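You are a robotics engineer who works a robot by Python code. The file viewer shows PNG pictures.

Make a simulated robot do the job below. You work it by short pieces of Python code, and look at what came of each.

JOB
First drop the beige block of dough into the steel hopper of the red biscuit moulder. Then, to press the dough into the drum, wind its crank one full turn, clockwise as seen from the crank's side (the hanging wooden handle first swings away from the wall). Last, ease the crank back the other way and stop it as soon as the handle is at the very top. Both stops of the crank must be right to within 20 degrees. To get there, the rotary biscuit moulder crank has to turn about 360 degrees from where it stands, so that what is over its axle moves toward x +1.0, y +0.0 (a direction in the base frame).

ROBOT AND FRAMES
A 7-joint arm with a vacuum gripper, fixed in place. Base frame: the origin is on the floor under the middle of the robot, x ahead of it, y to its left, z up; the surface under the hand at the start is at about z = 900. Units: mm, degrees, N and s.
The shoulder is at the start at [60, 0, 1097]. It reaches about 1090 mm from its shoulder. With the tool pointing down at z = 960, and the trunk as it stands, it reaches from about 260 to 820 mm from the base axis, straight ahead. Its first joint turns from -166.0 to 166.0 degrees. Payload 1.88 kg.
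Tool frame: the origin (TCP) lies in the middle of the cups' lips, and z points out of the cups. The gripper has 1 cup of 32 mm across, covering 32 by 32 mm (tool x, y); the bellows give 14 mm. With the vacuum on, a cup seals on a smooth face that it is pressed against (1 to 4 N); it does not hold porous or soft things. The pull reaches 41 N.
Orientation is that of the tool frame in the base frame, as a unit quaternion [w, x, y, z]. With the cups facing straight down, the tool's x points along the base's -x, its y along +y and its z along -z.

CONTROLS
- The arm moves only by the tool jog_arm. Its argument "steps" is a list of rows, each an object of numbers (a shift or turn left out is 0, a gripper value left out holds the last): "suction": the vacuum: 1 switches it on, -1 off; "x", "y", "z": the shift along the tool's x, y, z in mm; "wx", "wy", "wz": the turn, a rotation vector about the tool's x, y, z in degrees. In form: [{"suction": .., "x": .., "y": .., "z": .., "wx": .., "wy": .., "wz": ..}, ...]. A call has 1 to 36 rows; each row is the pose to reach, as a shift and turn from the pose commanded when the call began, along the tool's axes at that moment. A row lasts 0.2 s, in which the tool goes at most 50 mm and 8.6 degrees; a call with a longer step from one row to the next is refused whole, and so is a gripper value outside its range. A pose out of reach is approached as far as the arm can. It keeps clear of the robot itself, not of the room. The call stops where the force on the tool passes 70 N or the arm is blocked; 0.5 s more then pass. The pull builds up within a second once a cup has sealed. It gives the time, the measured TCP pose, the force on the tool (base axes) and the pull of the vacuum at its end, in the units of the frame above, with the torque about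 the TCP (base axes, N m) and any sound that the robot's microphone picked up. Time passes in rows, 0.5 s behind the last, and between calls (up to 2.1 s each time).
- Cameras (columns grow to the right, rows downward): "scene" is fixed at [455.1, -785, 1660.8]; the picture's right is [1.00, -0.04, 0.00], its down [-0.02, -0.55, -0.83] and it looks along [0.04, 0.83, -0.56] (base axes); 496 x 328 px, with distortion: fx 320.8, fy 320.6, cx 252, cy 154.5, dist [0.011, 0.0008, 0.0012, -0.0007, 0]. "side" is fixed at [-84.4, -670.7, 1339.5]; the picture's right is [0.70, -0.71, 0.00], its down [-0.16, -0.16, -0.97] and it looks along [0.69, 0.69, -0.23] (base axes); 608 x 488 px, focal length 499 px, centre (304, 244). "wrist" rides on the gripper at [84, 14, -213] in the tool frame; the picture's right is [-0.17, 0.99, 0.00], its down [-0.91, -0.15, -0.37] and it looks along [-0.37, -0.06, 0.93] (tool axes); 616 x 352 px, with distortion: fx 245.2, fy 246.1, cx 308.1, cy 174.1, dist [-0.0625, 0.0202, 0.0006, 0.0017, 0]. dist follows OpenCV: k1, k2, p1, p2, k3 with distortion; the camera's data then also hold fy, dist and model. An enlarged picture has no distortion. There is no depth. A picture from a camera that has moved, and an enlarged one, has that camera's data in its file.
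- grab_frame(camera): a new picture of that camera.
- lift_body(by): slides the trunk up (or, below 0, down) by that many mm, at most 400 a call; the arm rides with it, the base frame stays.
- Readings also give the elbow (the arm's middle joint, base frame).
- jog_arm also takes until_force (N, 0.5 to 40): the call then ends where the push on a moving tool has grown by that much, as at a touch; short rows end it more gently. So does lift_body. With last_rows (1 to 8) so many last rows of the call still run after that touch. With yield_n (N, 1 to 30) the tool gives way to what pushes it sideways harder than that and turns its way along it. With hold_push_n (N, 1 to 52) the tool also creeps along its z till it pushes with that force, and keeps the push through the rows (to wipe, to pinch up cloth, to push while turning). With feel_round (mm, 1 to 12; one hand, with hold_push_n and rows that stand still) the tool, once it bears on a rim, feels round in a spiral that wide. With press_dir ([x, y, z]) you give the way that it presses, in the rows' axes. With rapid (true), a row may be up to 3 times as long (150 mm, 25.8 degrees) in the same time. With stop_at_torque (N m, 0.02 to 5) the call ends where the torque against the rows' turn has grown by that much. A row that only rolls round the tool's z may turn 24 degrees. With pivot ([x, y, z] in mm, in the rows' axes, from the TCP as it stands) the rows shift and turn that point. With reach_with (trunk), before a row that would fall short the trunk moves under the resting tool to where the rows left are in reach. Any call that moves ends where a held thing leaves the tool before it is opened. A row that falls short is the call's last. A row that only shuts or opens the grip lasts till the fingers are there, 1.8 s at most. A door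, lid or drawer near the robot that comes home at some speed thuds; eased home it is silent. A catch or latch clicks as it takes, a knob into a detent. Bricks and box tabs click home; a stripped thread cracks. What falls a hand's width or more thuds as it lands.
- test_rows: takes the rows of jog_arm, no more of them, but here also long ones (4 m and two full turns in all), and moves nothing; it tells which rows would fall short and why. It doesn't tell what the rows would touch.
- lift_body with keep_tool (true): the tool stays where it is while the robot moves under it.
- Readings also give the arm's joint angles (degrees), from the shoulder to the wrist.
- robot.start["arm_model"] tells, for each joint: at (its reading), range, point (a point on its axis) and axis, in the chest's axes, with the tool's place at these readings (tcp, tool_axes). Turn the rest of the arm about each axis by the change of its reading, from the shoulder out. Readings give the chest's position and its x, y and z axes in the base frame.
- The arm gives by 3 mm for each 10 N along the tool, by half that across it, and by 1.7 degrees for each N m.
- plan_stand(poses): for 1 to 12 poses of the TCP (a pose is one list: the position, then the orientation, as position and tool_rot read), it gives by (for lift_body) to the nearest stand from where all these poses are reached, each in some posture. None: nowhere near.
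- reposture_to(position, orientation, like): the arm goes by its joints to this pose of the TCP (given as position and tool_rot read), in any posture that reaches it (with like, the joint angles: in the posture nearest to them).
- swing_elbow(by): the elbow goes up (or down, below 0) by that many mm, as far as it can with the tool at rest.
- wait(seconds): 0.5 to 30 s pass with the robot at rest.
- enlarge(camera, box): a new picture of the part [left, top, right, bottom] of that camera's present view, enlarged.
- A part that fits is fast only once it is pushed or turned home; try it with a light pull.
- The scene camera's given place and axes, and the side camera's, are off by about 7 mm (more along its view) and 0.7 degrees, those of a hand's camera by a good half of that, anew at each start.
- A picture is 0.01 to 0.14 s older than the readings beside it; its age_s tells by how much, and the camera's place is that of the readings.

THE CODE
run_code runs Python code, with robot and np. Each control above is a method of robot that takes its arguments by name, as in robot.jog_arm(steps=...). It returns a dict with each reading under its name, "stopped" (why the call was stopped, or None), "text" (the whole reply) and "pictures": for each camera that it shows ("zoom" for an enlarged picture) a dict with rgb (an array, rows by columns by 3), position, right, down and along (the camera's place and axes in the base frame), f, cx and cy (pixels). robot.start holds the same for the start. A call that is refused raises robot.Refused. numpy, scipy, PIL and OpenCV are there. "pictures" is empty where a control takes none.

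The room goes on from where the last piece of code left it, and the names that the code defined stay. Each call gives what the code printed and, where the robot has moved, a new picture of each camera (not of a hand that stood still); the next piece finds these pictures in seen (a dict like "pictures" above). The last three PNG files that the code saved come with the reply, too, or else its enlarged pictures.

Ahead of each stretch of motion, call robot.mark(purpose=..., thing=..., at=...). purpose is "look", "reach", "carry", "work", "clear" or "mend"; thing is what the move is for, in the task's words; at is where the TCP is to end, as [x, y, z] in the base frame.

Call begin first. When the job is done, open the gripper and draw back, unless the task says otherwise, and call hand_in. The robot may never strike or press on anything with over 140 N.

Request:
begin()

```text
The code runs in /workdir/runs/start0.
t: 0.0
position: [391.0, -4.1, 1395.3]
tool_rot: [0.0, 0.0, 1.0, -0.001]
wrist_force: [-0.5, 0.1, -0.2]
wrist_torque: [0.04, -0.01, 0.03]
pull: 0.1
joint angles: [0.9, 1.3, -12.7, 75.4, -67.4, 156.5, -68.4]
elbow: [64.3, 2.0, 1496.2]
trunk travel left (down, up): [-540.0, 50.0]
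chest position: [-0.6, -0.5, 1096.6]
chest axes: [[1.0, 0.0, 0.0], [0.0, 1.0, -0.0003], [0.0, 0.0003, 1.0]]
at 0 s; pictures: scene, wrist, side
```

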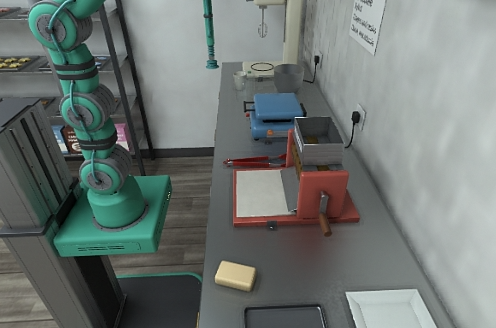

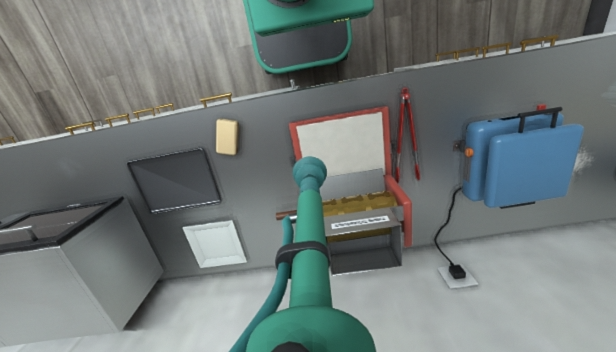

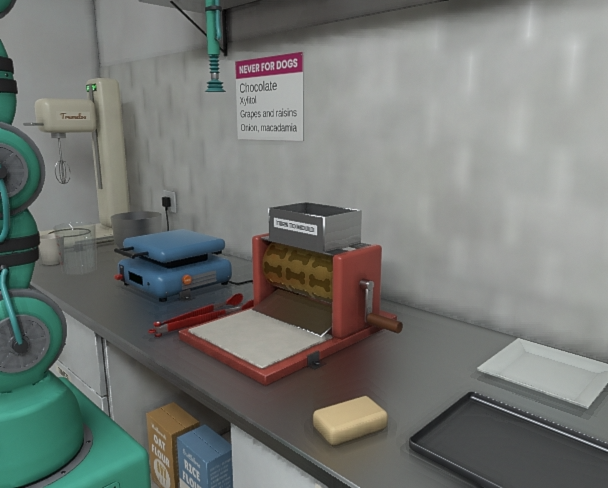

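```python
import numpy as np, cv2
from PIL import Image
print({k:(v if k not in('pictures',) else None) for k,v in robot.start.items()})
for c,p in robot.start['pictures'].items():
    print(c,{k:v for k,v in p.items() if k!='rgb'})
Z={}
def zoom(cam,box,name):
    r=robot.enlarge(camera=cam,box=box)
    p=r['pictures']['zoom']; Z[name]=p
    Image.fromarray(p['rgb']).save(name+'.png')
    print(name,p['rgb'].shape,{k:v for k,v in p.items() if k!='rgb'})
    return p
zoom('scene',[270,105,380,245],'sc1')
zoom('side',[240,190,420,370],'sd1')
zoom('wrist',[260,170,420,290],'w1')
```

```text
{'stopped': None, 'text': 't: 0.0\nposition: [391.0, -4.1, 1395.3]\ntool_rot: [0.0, 0.0, 1.0, -0.001]\nwrist_force: [-0.5, 0.1, -0.2]\nwrist_torque: [0.04, -0.01, 0.03]\npull: 0.1\njoint angles: [0.9, 1.3, -12.7, 75.4, -67.4, 156.5, -68.4]\nelbow: [64.3, 2.0, 1496.2]\ntrunk travel left (down, up): [-540.0, 50.0]\nchest position: [-0.6, -0.5, 1096.6]\nchest axes: [[1.0, 0.0, 0.0], [0.0, 1.0, -0.0003], [0.0, 0.0003, 1.0]]', 't': 0.0, 'position': [391.0, -4.1, 1395.3], 'tool_rot': [0.0, 0.0, 1.0, -0.001], 'wrist_force': [-0.5, 0.1, -0.2], 'wrist_torque': [0.04, -0.01, 0.03], 'pull': 0.1, 'joint angles': [0.9, 1.3, -12.7, 75.4, -67.4, 156.5, -68.4], 'elbow': [64.3, 2.0, 1496.2], 'trunk travel left (down, up)': [-540.0, 50.0], 'chest position': [-0.6, -0.5, 1096.6], 'chest axes': [[1.0, 0.0, 0.0], [0.0, 1.0, -0.0003], [0.0, 0.0003, 1.0]], 'pictures': None, 'arm_model': {'at': [0.93, 1.32, -12.69, 75.41, -67.43, 156.52, -68.36], 'range': [[-164.0, 164.0], [-84.0, 118.0], [-26.0, 95.0], [2.0, 147.0], [-164.0, 164.0], [-164.0, 164.0], [-172.0, 172.0]], 'point': [[60.0, -0.3, -172.4], [60.0, -0.4, 0.6], [64.5, -0.5, 198.8], [64.2, -0.6, 401.0], [156.9, -2.1, 490.1], [390.8, -6.0, 603.9], [390.8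, -5.9, 533.9]], 'axis': [[0.0, 0.0003, -1.0], [0.0163, 0.9999, 0.0003], [0.0163, 0.9999, 0.0003], [0.0163, 0.9999, 0.0003], [0.899, -0.0148, 0.4377], [0.805, 0.3195, -0.4999], [0.0001, 0.0005, -1.0]], 'slides': [False, False, False, False, False, False, False], 'tcp': [390.8, -5.8, 297.9], 'tool_axes': [[-1.0, 0.0, -0.0001], [0.0001, 1.0, 0.0005], [0.0001, 0.0005, -1.0]]}}
scene {'position': array([ 455.1, -785. , 1660.8]), 'right': array([ 0.9991, -0.0423,  0.    ]), 'down': array([-0.0235, -0.5547, -0.8317]), 'along': array([ 0.0352,  0.831 , -0.5552]), 'f': 320.8, 'cx': 252.0, 'cy': 154.5, 'fy': 320.6, 'dist': array([ 0.011 ,  0.0008,  0.0012, -0.0007,  0.    ]), 'model': 'radial', 'age_s': 0.039}
wrist {'position': array([ 307.4,    9.1, 1606.9]), 'right': array([1.661e-01, 9.861e-01, 6.000e-04]), 'down': array([ 0.9145, -0.1543,  0.374 ]), 'along': array([ 0.3689, -0.0616, -0.9275]), 'f': 245.2, 'cx': 308.1, 'cy': 174.1, 'fy': 246.1, 'dist': array([-0.0625,  0.0202,  0.0006,  0.0017,  0.    ]), 'model': 'radial', 'age_s': 0.037}
side {'position': array([ -84.4, -670.7, 1339.5]), 'right': array([ 0.7046, -0.7096,  0.    ]), 'down': array([-0.1632, -0.162 , -0.9732]), 'along': array([ 0.6905,  0.6858, -0.23  ]), 'f': 498.8, 'cx': 304.0, 'cy': 244.0, 'age_s': 0.046}
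sc1 (324, 496, 3) {'position': array([ 455.1, -785. , 1660.8]), 'right': array([ 0.9991, -0.0423,  0.    ]), 'down': array([-0.0235, -0.5547, -0.8317]), 'along': array([ 0.0352,  0.831 , -0.5552]), 'f': 743.3, 'cx': 78.8, 'cy': 114.8, 'age_s': 0.039}
sd1 (488, 608, 3) {'position': array([ -84.4, -670.7, 1339.5]), 'right': array([ 0.7046, -0.7096,  0.    ]), 'down': array([-0.1632, -0.162 , -0.9732]), 'along': array([ 0.6905,  0.6858, -0.23  ]), 'f': 1352.3, 'cx': 233.5, 'cy': 146.4, 'age_s': 0.046}
w1 (353, 616, 3) {'position': array([ 307.4,    9.1, 1606.9]), 'right': array([1.661e-01, 9.861e-01, 6.000e-04]), 'down': array([ 0.9145, -0.1543,  0.374 ]), 'along': array([ 0.3689, -0.0616, -0.9275]), 'f': 708.6, 'cx': 213.7, 'cy': 12.0, 'age_s': 0.037}
at 0 s; pictures: sc1.png, sd1.png, w1.png
```

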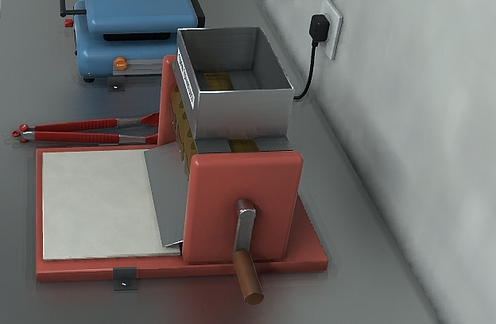

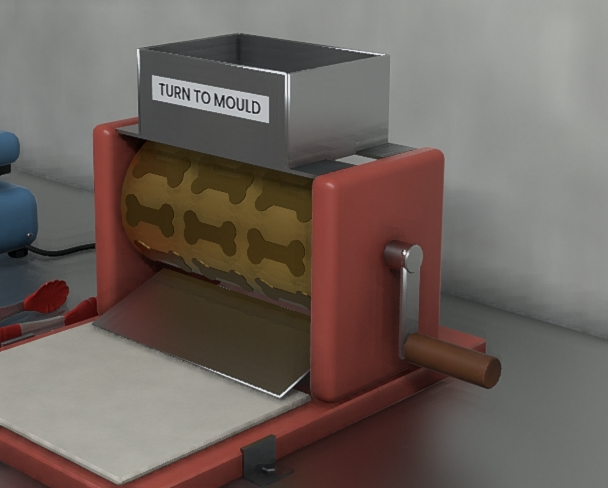

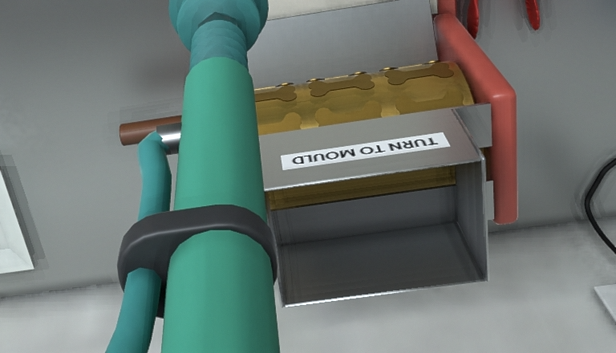

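```python
zoom('scene',[295,182,355,242],'sc2')
zoom('side',[345,268,425,348],'sd2')
zoom('wrist',[255,190,335,240],'w2')
for n in ['sc2','sd2','w2']:
    im=Image.fromarray(Z[n]['rgb']); im.resize((im.width*2,im.height*2),Image.BICUBIC).save(n+'.png')
```

```text
sc2 (324, 496, 3) {'position': array([ 455.1, -785. , 1660.8]), 'right': array([ 0.9991, -0.0423,  0.    ]), 'down': array([-0.0235, -0.5547, -0.8317]), 'along': array([ 0.0352,  0.831 , -0.5552]), 'f': 1736.4, 'cx': -146.8, 'cy': -148.8, 'age_s': 0.039}
sd2 (488, 608, 3) {'position': array([ -84.4, -670.7, 1339.5]), 'right': array([ 0.7046, -0.7096,  0.    ]), 'down': array([-0.1632, -0.162 , -0.9732]), 'along': array([ 0.6905,  0.6858, -0.23  ]), 'f': 3042.6, 'cx': -190.1, 'cy': -146.4, 'age_s': 0.046}
w2 (353, 616, 3) {'position': array([ 307.4,    9.1, 1606.9]), 'right': array([1.661e-01, 9.861e-01, 6.000e-04]), 'down': array([ 0.9145, -0.1543,  0.374 ]), 'along': array([ 0.3689, -0.0616, -0.9275]), 'f': 1719.9, 'cx': 401.2, 'cy': -111.3, 'age_s': 0.037}
at 0 s; pictures: sc2.png, sd2.png, w2.png
```

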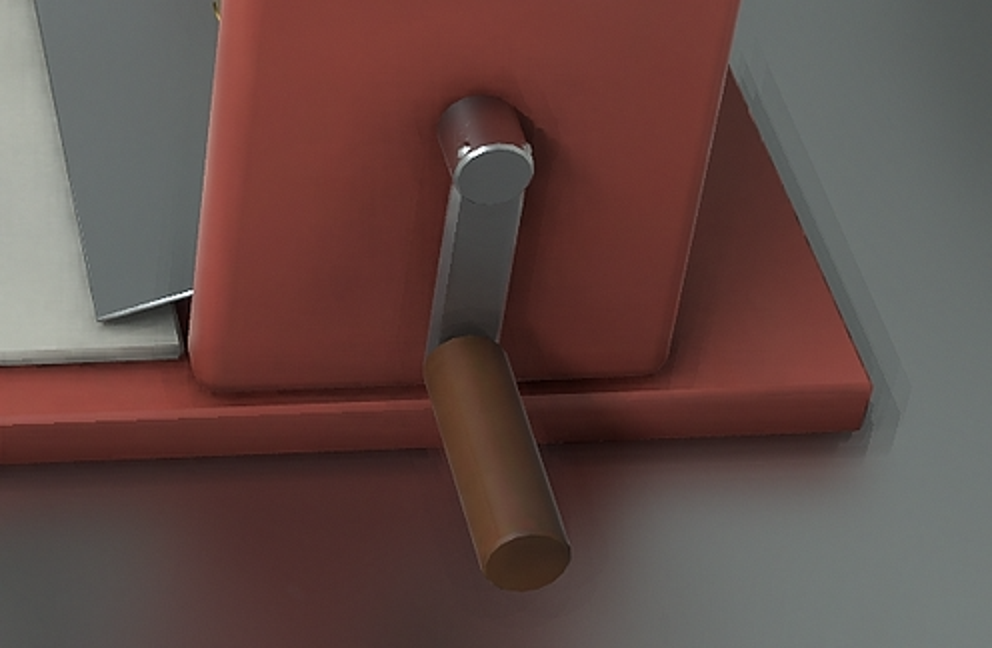

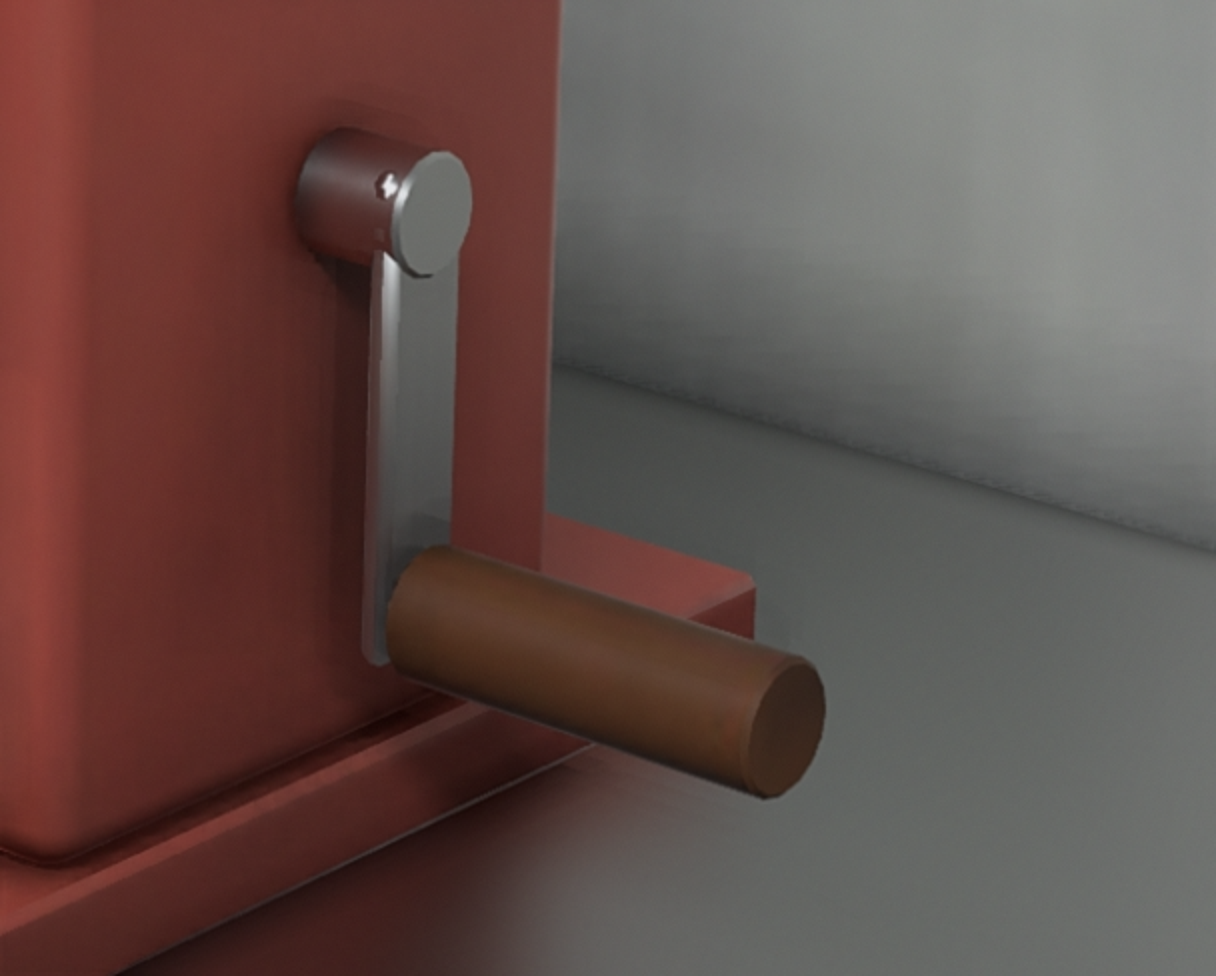

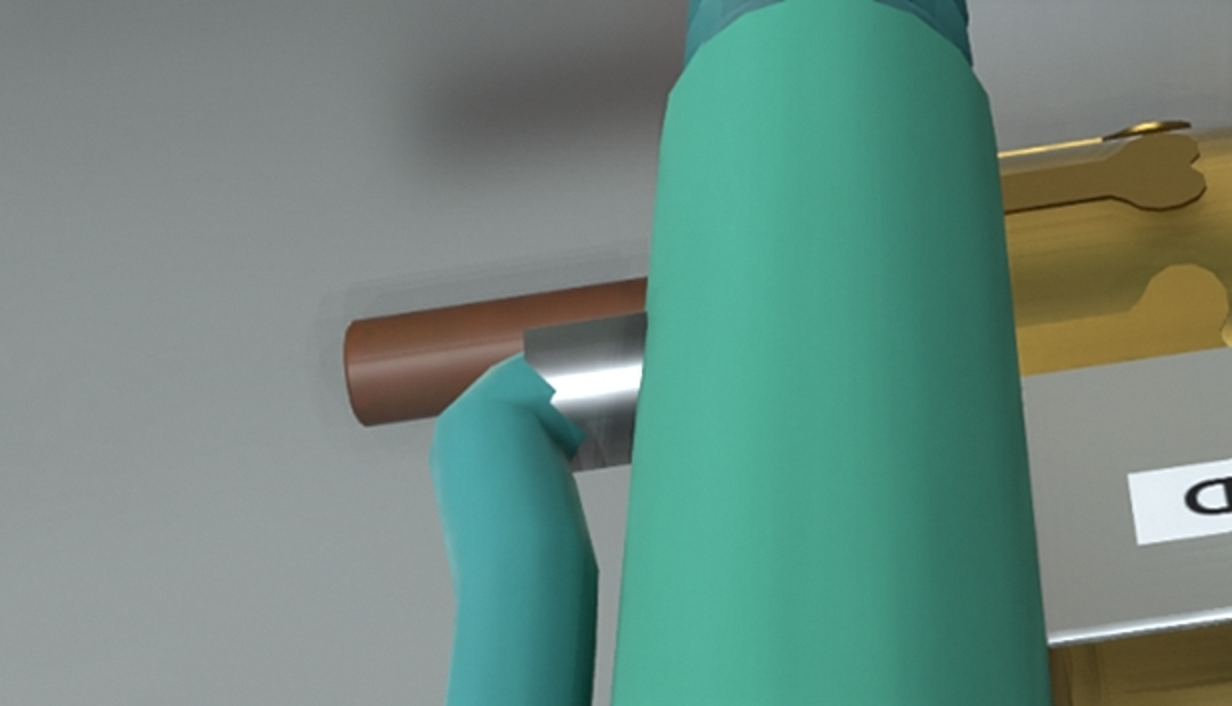

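```python
zoom('scene',[205,250,265,302],'sc3')
zoom('side',[300,380,400,460],'sd3')
zoom('wrist',[190,108,270,168],'w3')
for n in ['sc3','sd3','w3']:
    im=Image.fromarray(Z[n]['rgb']); im.resize((im.width*2,im.height*2),Image.BICUBIC).save(n+'.png')
```

```text
sc3 (324, 496, 3) {'position': array([ 455.1, -785. , 1660.8]), 'right': array([ 0.9991, -0.0423,  0.    ]), 'down': array([-0.0235, -0.5547, -0.8317]), 'along': array([ 0.0352,  0.831 , -0.5552]), 'f': 2011.4, 'cx': 354.1, 'cy': -597.8, 'age_s': 0.039}
sd3 (488, 608, 3) {'position': array([ -84.4, -670.7, 1339.5]), 'right': array([ 0.7046, -0.7096,  0.    ]), 'down': array([-0.1632, -0.162 , -0.9732]), 'along': array([ 0.6905,  0.6858, -0.23  ]), 'f': 3032.6, 'cx': 24.3, 'cy': -826.1, 'age_s': 0.046}
w3 (353, 616, 3) {'position': array([ 307.4,    9.1, 1606.9]), 'right': array([1.661e-01, 9.861e-01, 6.000e-04]), 'down': array([ 0.9145, -0.1543,  0.374 ]), 'along': array([ 0.3689, -0.0616, -0.9275]), 'f': 1415.3, 'cx': 766.1, 'cy': 387.8, 'age_s': 0.037}
at 0 s; pictures: sc3.png, sd3.png, w3.png
```

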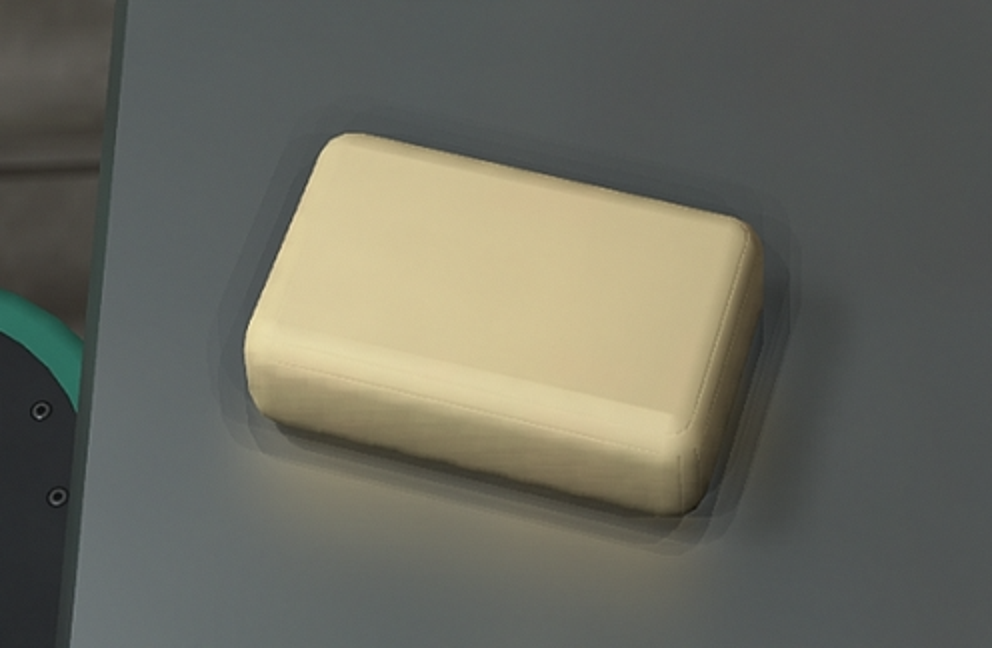

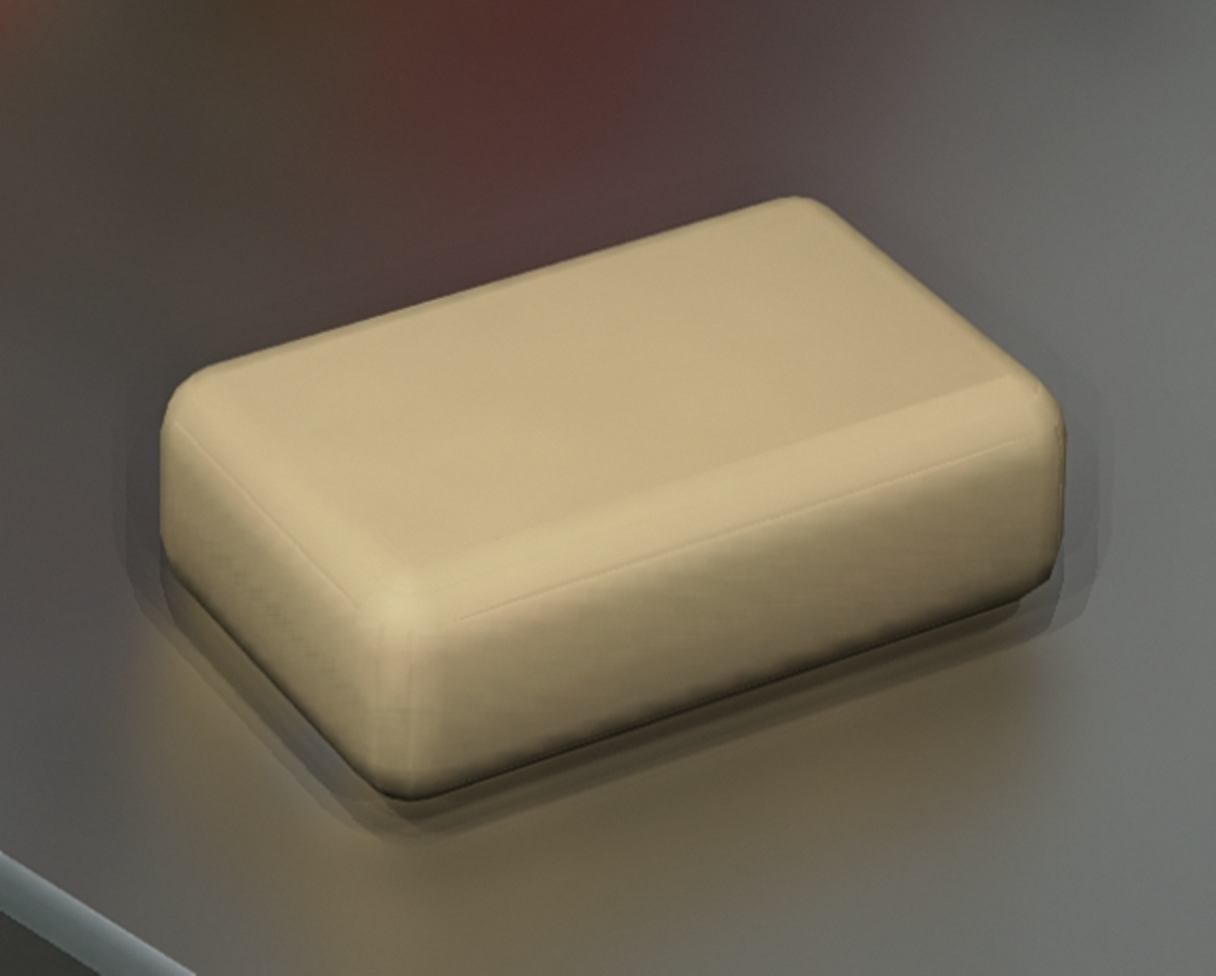

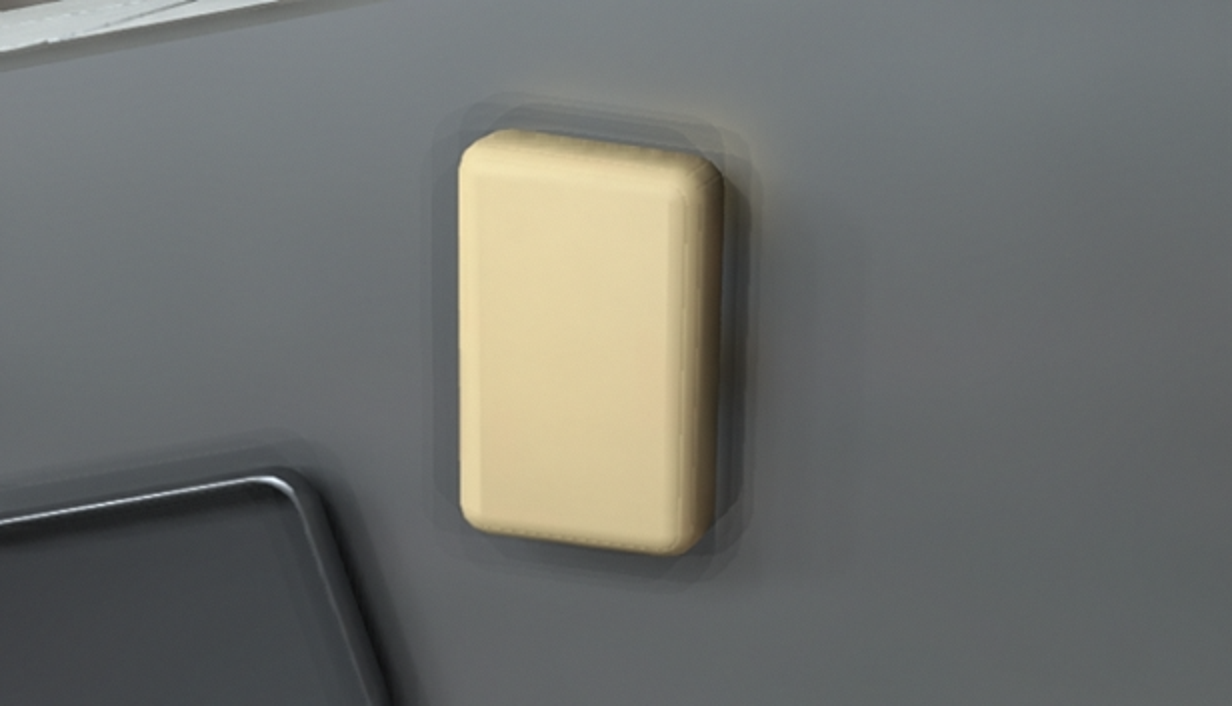

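```python
def zoom2(cam,box,name):
    r=robot.enlarge(camera=cam,box=box)
    p=r['pictures']['zoom']; Z[name]=p
    im=Image.fromarray(p['rgb']); im.resize((im.width*2,im.height*2),Image.BICUBIC).save(name+'.png')
    print(name,p['rgb'].shape,p['f'],p['cx'],p['cy'])
    return p
zoom2('scene',[180,25,245,80],'sc4')
zoom2('side',[170,20,260,100],'sd4')
zoom2('scene',[280,110,360,180],'sc5')
```

```text
sc4 (324, 496, 3) 1889.8 480.5 763.1
sd4 (488, 608, 3) 3042.6 846.9 1366.4
sc5 (324, 496, 3) 1484.7 -66.7 206.1
at 0 s; pictures: sc4.png, sd4.png, sc5.png
```

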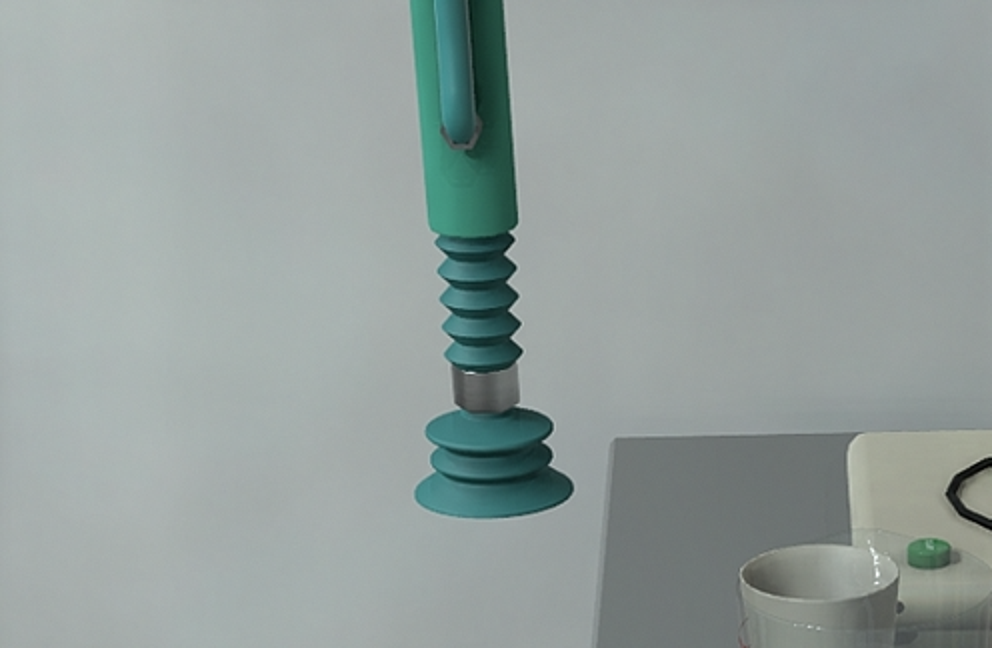

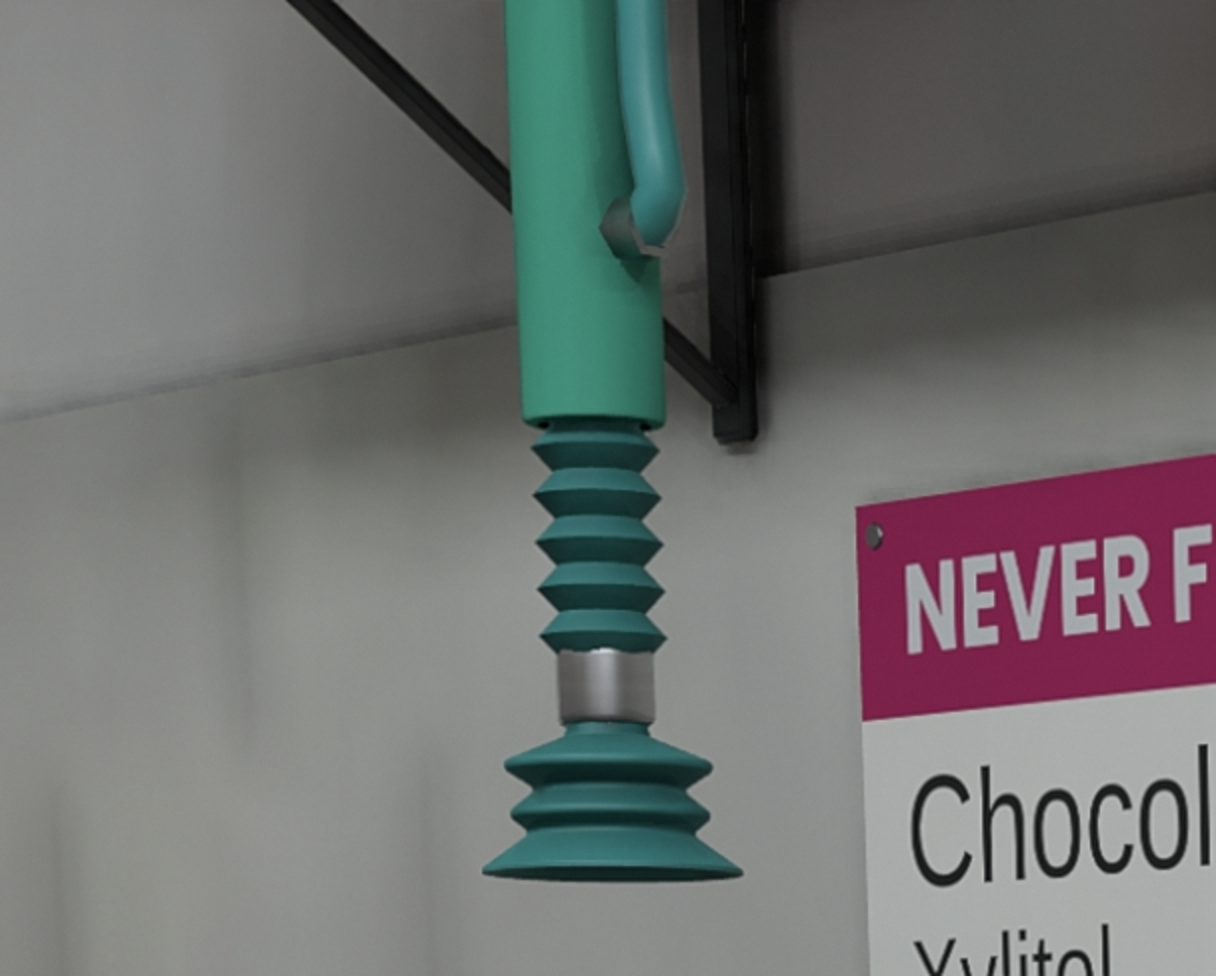

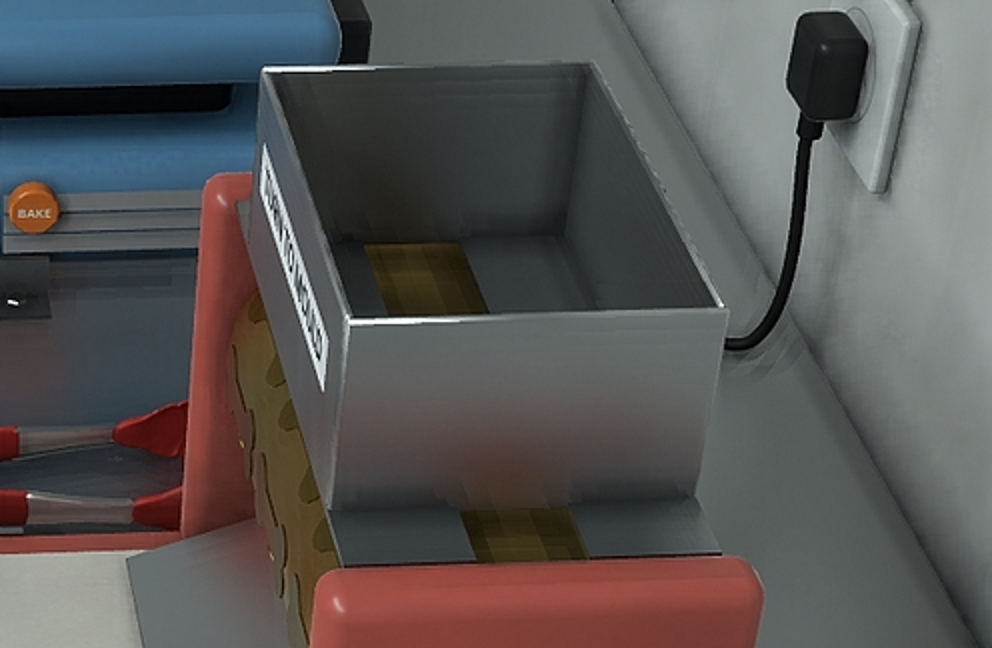

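```python
zoom2('side',[255,190,385,280],'sd5')
zoom2('wrist',[315,195,425,285],'w5')
zoom2('wrist',[275,85,435,195],'w6')
```

```text
sd5 (488, 608, 3) 2332.8 229.2 286.1
w5 (353, 616, 3) 939.6 66.1 -79.8
w6 (353, 616, 3) 774.0 156.5 286.3
at 0 s; pictures: sd5.png, w5.png, w6.png
```

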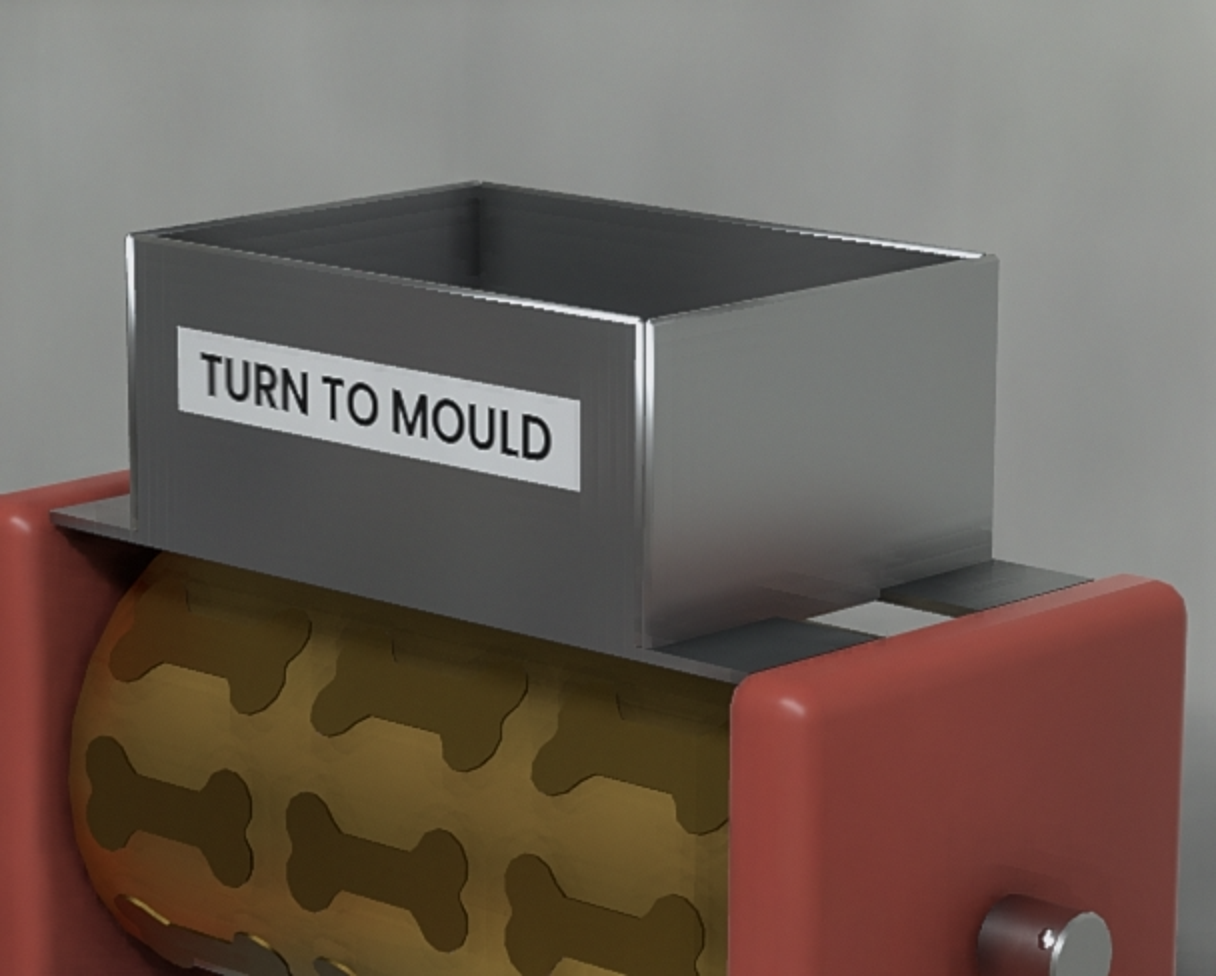

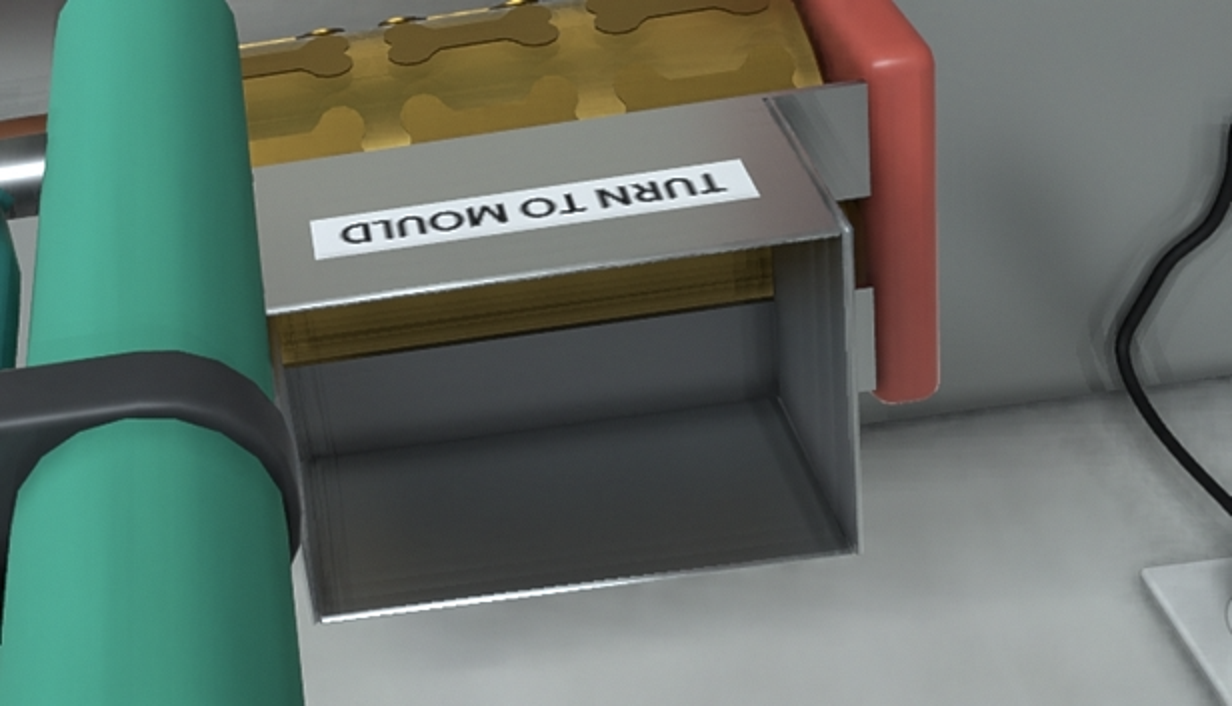

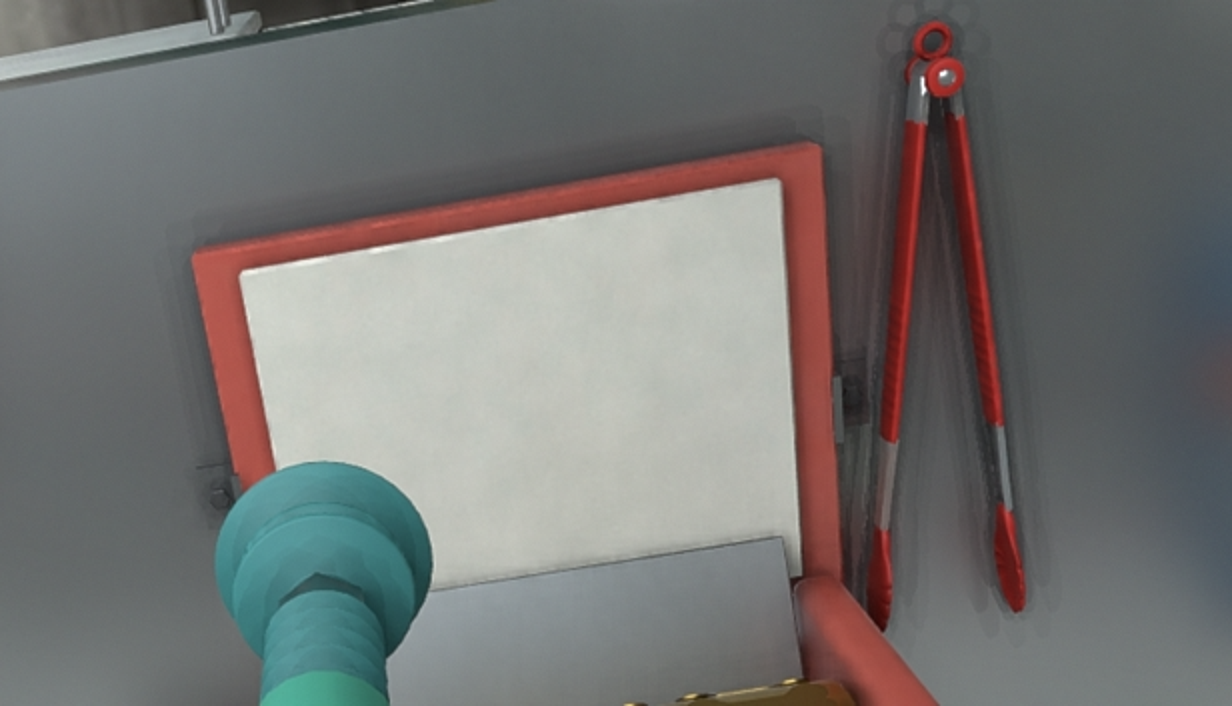

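```python
zoom2('side',[140,285,340,395],'sd6')
zoom2('scene',[215,145,320,240],'sc6')
zoom2('wrist',[120,135,260,275],'w7')
```

```text
sd6 (488, 608, 3) 1516.3 498.6 -47.8
sc6 (324, 496, 3) 1095.2 194.9 32.6
w7 (353, 616, 3) 596.6 605.3 98.5
at 0 s; pictures: sd6.png, sc6.png, w7.png
```

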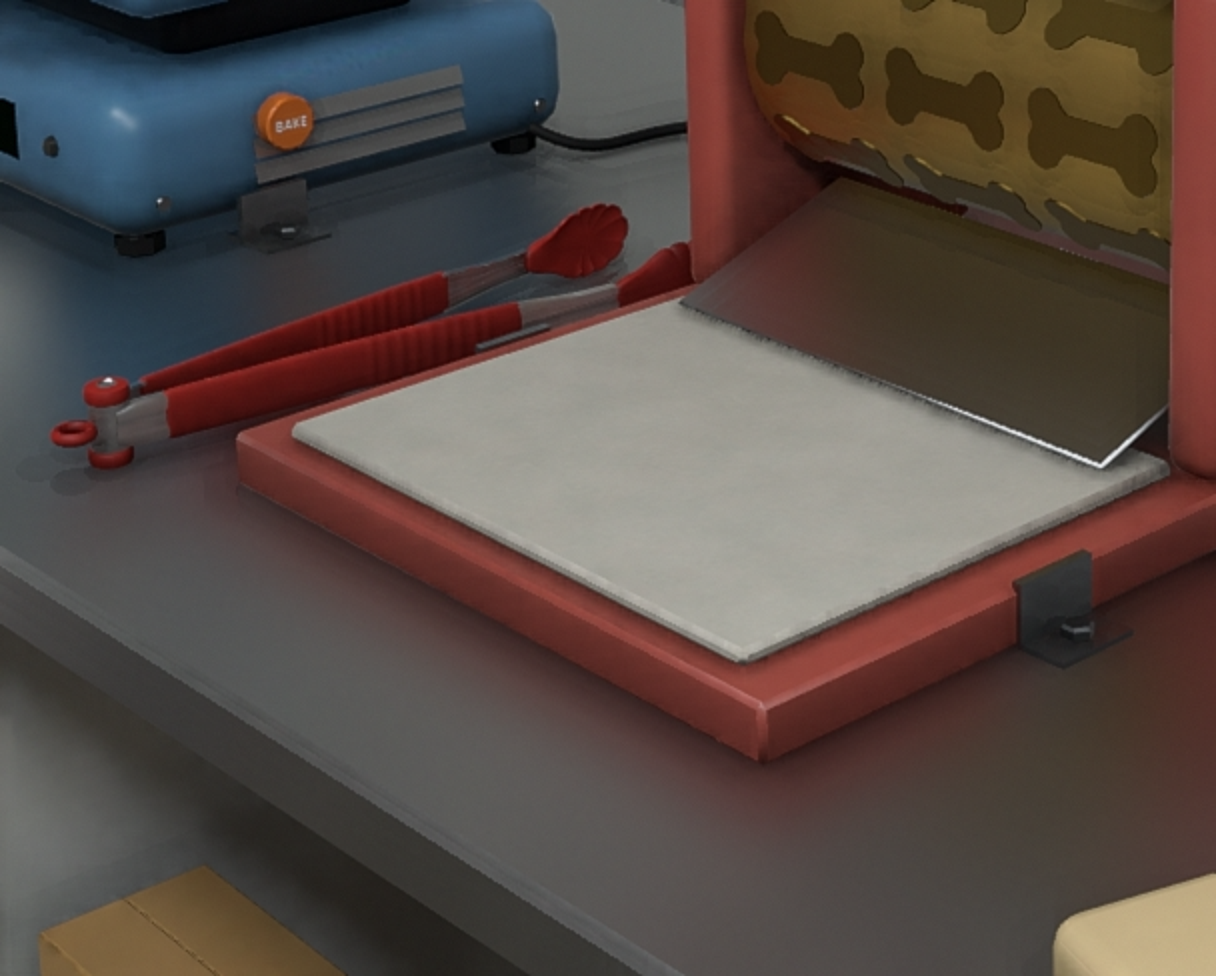

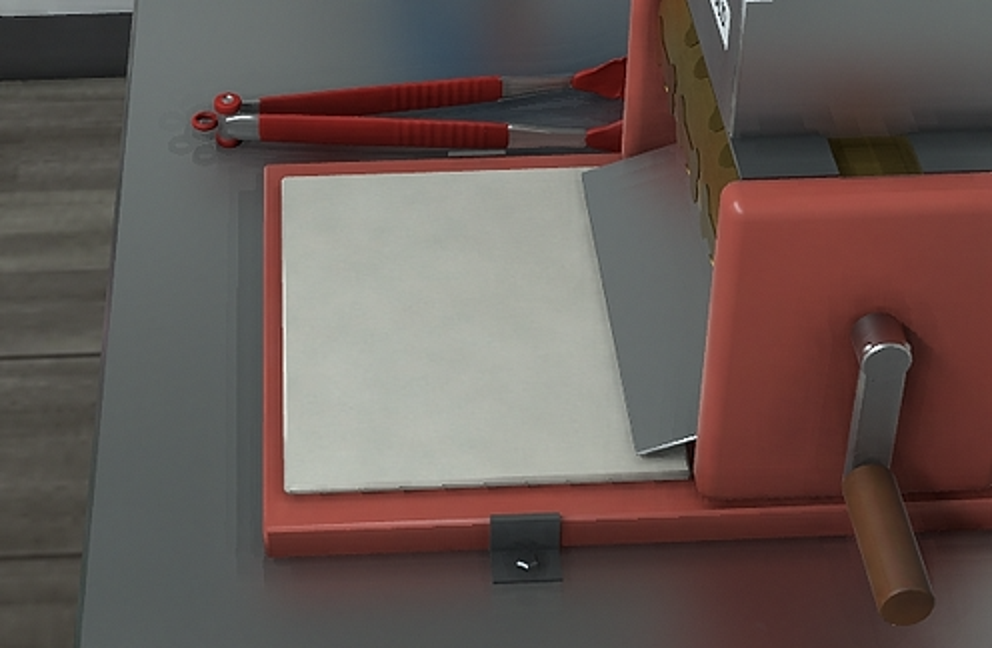

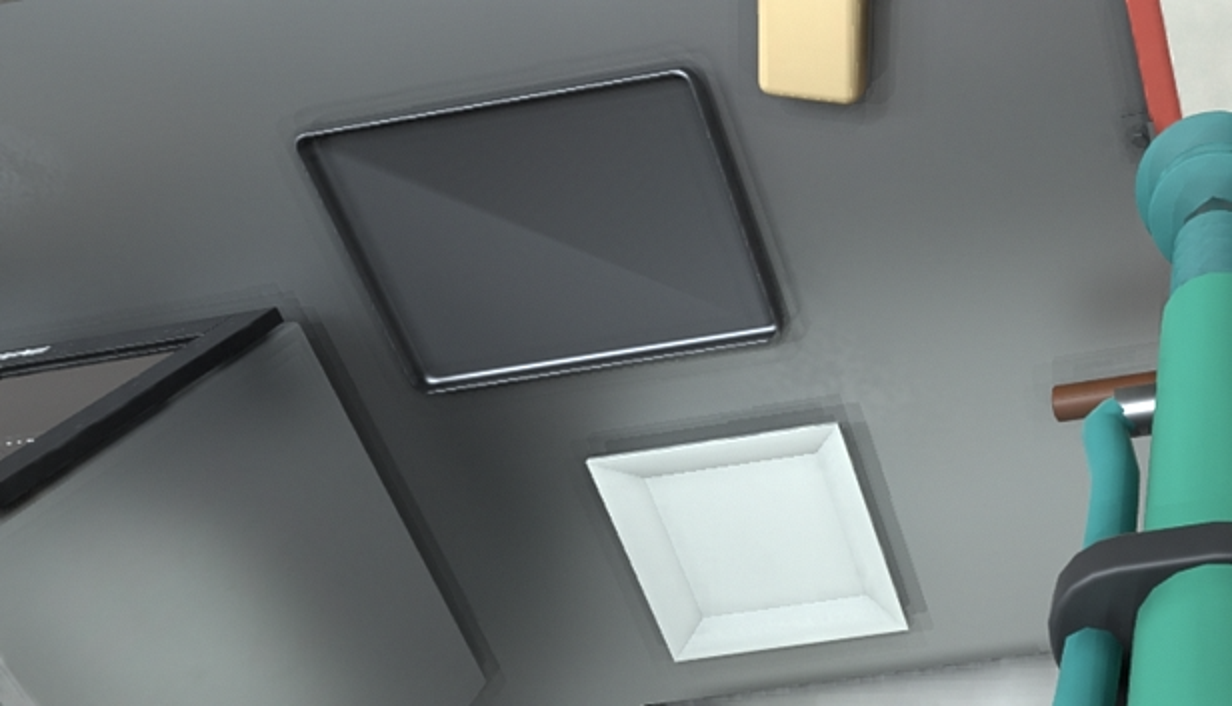

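```python
from scipy.optimize import least_squares
from scipy.spatial.transform import Rotation as Rot
CAM={}
def camof(n): return 'scene' if n.startswith('sc') else 'side' if n.startswith('sd') else 'wrist'
def Rof(p): return np.array([p['right'],p['down'],p['along']],float)
corr={c:np.zeros(6) for c in ['scene','side','wrist']}
def camera(n,cr=None):
    cr=corr if cr is None else cr
    p=Z[n]; d=cr[camof(n)]; R0=Rof(p)
    U,_,Vt=np.linalg.svd(R0); R0=U@Vt
    R=Rot.from_rotvec(np.radians(d[3:])).as_matrix()@R0
    return np.array(p['position'])+R0.T@d[:3],R,p
def proj(n,X,cr=None):
    o,R,p=camera(n,cr); q=(np.asarray(X,float)-o)@R.T
    return np.stack([2*(p['f']*q[...,0]/q[...,2]+p['cx']),2*(p['f']*q[...,1]/q[...,2]+p['cy'])],-1)
def ray(n,u,v,cr=None):
    o,R,p=camera(n,cr); d=R.T@np.array([(u/2-p['cx'])/p['f'],(v/2-p['cy'])/p['f'],1]); return o,d/np.linalg.norm(d)
def tri(obs,cr=None):
    A=np.zeros((3,3));b=np.zeros(3)
    for n,u,v in obs:
        o,d=ray(n,u,v,cr);M=np.eye(3)-np.outer(d,d);A+=M;b+=M@o
    return np.linalg.solve(A,b)
def onz(n,u,v,z):
    o,d=ray(n,u,v); return o+d*(z-o[2])/d[2]
OBS={
'A':[('sc5',262,68),('sd5',130,234),('w5',851,226)],
'B':[('sc5',595,61),('sd5',480,180),('w5',860,553)],
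'C':[('sc5',727,308),('sd5',998,255),('w5',316,623)],
'D':[('sc5',346,321),('sd5',645,320)],
'l1':[('sd5',178,326),('w5',760,196),('sc5',265,143)],
'l2':[('sd5',178,410),('w5',741,159)],
'l3':[('sd5',580,401),('w5',315,259)],
'l4':[('sd5',580,492),('w5',310,221),('sc5',324,391)],
'm1':[('sd6',293,428),('sc6',282,178),('w6',779,179)],
'm2':[('sd6',743,655),('sc6',286,490),('w6',241,272)],
'c1':[('sd6',681,303),('sc6',582,172),('w6',783,537)],
'c2':[('sd6',1102,466),('sc6',640,455)],
'tong':[('sd6',107,382),('sc6',227,100),('w6',946,77)],
'hub':[('sc2',494,175),('sd2',433,214)],
'hend':[('sc2',527,562),('sd2',787,728),('w2',357,373)],
'bake':[('sc5',34,210),('sd6',291,124)],
'Dlow':[('sc5',330,510),('sd5',644,648)],
'Clow':[('sc5',695,497),('sd5',992,560)],
'basebot':[('sc6',267,557),('sd6',763,763)],
}
KNOWN=[('sc4',494.5,494,[391,-4.1,1395.3]),('sd4',613,873,[391,-4.1,1395.3]),('w6',324,562,[391,-4.1,1395.3])]
LEVEL=[['A','B','C','D'],['m1','m2']]
def BA():
    global corr,P
    names=list(OBS); X0=np.concatenate([np.zeros(18)]+[tri(OBS[k]) for k in names])
    def un(x): return {c:x[6*i:6*i+6] for i,c in enumerate(['scene','side','wrist'])},{k:x[18+3*i:21+3*i] for i,k in enumerate(names)}
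    def res(x):
        cr,P=un(x); r=[]
        for c in cr:
            s=0.6 if c=='wrist' else 1
            r+=list(cr[c][:3]/(s*np.array([4,4,6])))+list(cr[c][3:]/(0.45*s))
        for k in names:
            for n,u,v in OBS[k]:
                r+=list((proj(n,P[k],cr)-[u,v])/2.0)
        for n,u,v,X in KNOWN: r+=list((proj(n,X,cr)-[u,v])/3.0)
        for g in LEVEL:
            zs=np.array([P[k][2] for k in g]); r+=list((zs-zs.mean())/0.3)
        return np.array(r)
    s=least_squares(res,X0,loss='soft_l1'); corr,P=un(s.x)
    for c in corr: print(c,corr[c].round(2))
    for k in names: print(k,P[k].round(1),[ (proj(n,P[k])-[u,v]).round(1).tolist() for n,u,v in OBS[k]])
    for n,u,v,X in KNOWN: print(n,(proj(n,X)-[u,v]).round(1))
for k in OBS: print(k,tri(OBS[k]).round(1))
BA()
```

```text
A [ 634.7  157.6 1166.7]
B [ 754.4  158.2 1166. ]
C [ 755.1   -7.8 1165.1]
D [ 639.7   -4.7 1165.4]
l1 [ 634.1  138.9 1146.9]
l2 [ 633.1  137.9 1123. ]
l3 [ 633.2    7.8 1143. ]
l4 [ 634.8   10.  1126.3]
m1 [435.  192.2 927.3]
m2 [436.4 -44.3 924.6]
c1 [600.7 184.6 930.3]
c2 [606.9 -30.4 927. ]
tong [403.6 261.3 933.4]
hub [ 701.2  -79.6 1024.5]
hend [ 697.  -155.5  954. ]
bake [589.1 435.4 950.6]
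Dlow [ 640.9   -4.3 1092.6]
Clow [ 762.1   -3.4 1092.6]
basebot [429.2 -63.  900.8]
scene [-0.92 -1.42  6.93  0.41  0.03 -0.32]
side [ 1.99 -1.06 -3.49 -0.06  0.21 -0.21]
wrist [-0.57 -0.68 -6.28  0.41  0.08 -0.06]
A [ 635.1  157.1 1166. ] [[0.6, 0.2], [-2.2, 0.7], [-0.8, 1.4]]
B [ 754.2  157.1 1166. ] [[-0.7, -1.2], [0.2, 1.0], [-0.2, 0.7]]
C [ 754.2  -10.1 1166. ] [[0.6, 0.9], [-2.0, -0.6], [-1.0, 1.0]]
D [ 634.8  -10.4 1166. ] [[-0.2, -0.8], [0.3, 0.6]]
l1 [ 634.1  138.2 1146.5] [[1.3, 0.1], [0.6, -0.6], [-0.7, -0.5]]
l2 [ 634.   138.6 1126.4] [[1.0, -0.4], [0.6, -1.3]]
l3 [ 634.     7.7 1146.3] [[0.7, -0.4], [0.5, -1.1]]
l4 [ 634.4    8.2 1126.3] [[0.5, -1.4], [1.1, -0.7], [-0.2, 2.8]]
m1 [434.9 192.2 925.6] [[-0.1, 0.5], [0.2, 0.8], [0.4, 0.1]]
m2 [435.6 -46.4 925.5] [[-0.6, -0.2], [0.1, -0.6], [-1.1, 0.7]]
c1 [600.7 183.9 929.2] [[-0.2, -0.8], [0.5, 1.3], [0.1, -0.5]]
c2 [601.8 -35.1 928.8] [[0.5, 0.5], [-0.3, -1.0]]
tong [403.3 261.7 932. ] [[0.1, 0.4], [-0.4, -0.9], [-0.1, 0.3]]
hub [ 695.1  -84.8 1026.1] [[-0.1, -0.4], [0.2, 0.2]]
hend [ 695.5 -158.1  955.8] [[0.2, 0.1], [-0.3, 0.1], [-0.2, 0.2]]
bake [584.4 428.  951.1] [[0.4, 1.1], [-0.6, -0.8]]
Dlow [ 635.9   -9.7 1093.7] [[-0.5, -1.7], [0.6, 0.8]]
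Clow [ 755.2  -10.  1093.6] [[0.3, 0.8], [-0.4, -0.5]]
basebot [425.9 -66.  902.1] [[-0.0, -0.0], [0.0, 0.0]]
sc4 [ 0.3 -0. ]
sd4 [-0.1 -0.4]
w6 [-0.2 -0.4]
at 0 s; pictures: none, as the robot has not moved
```

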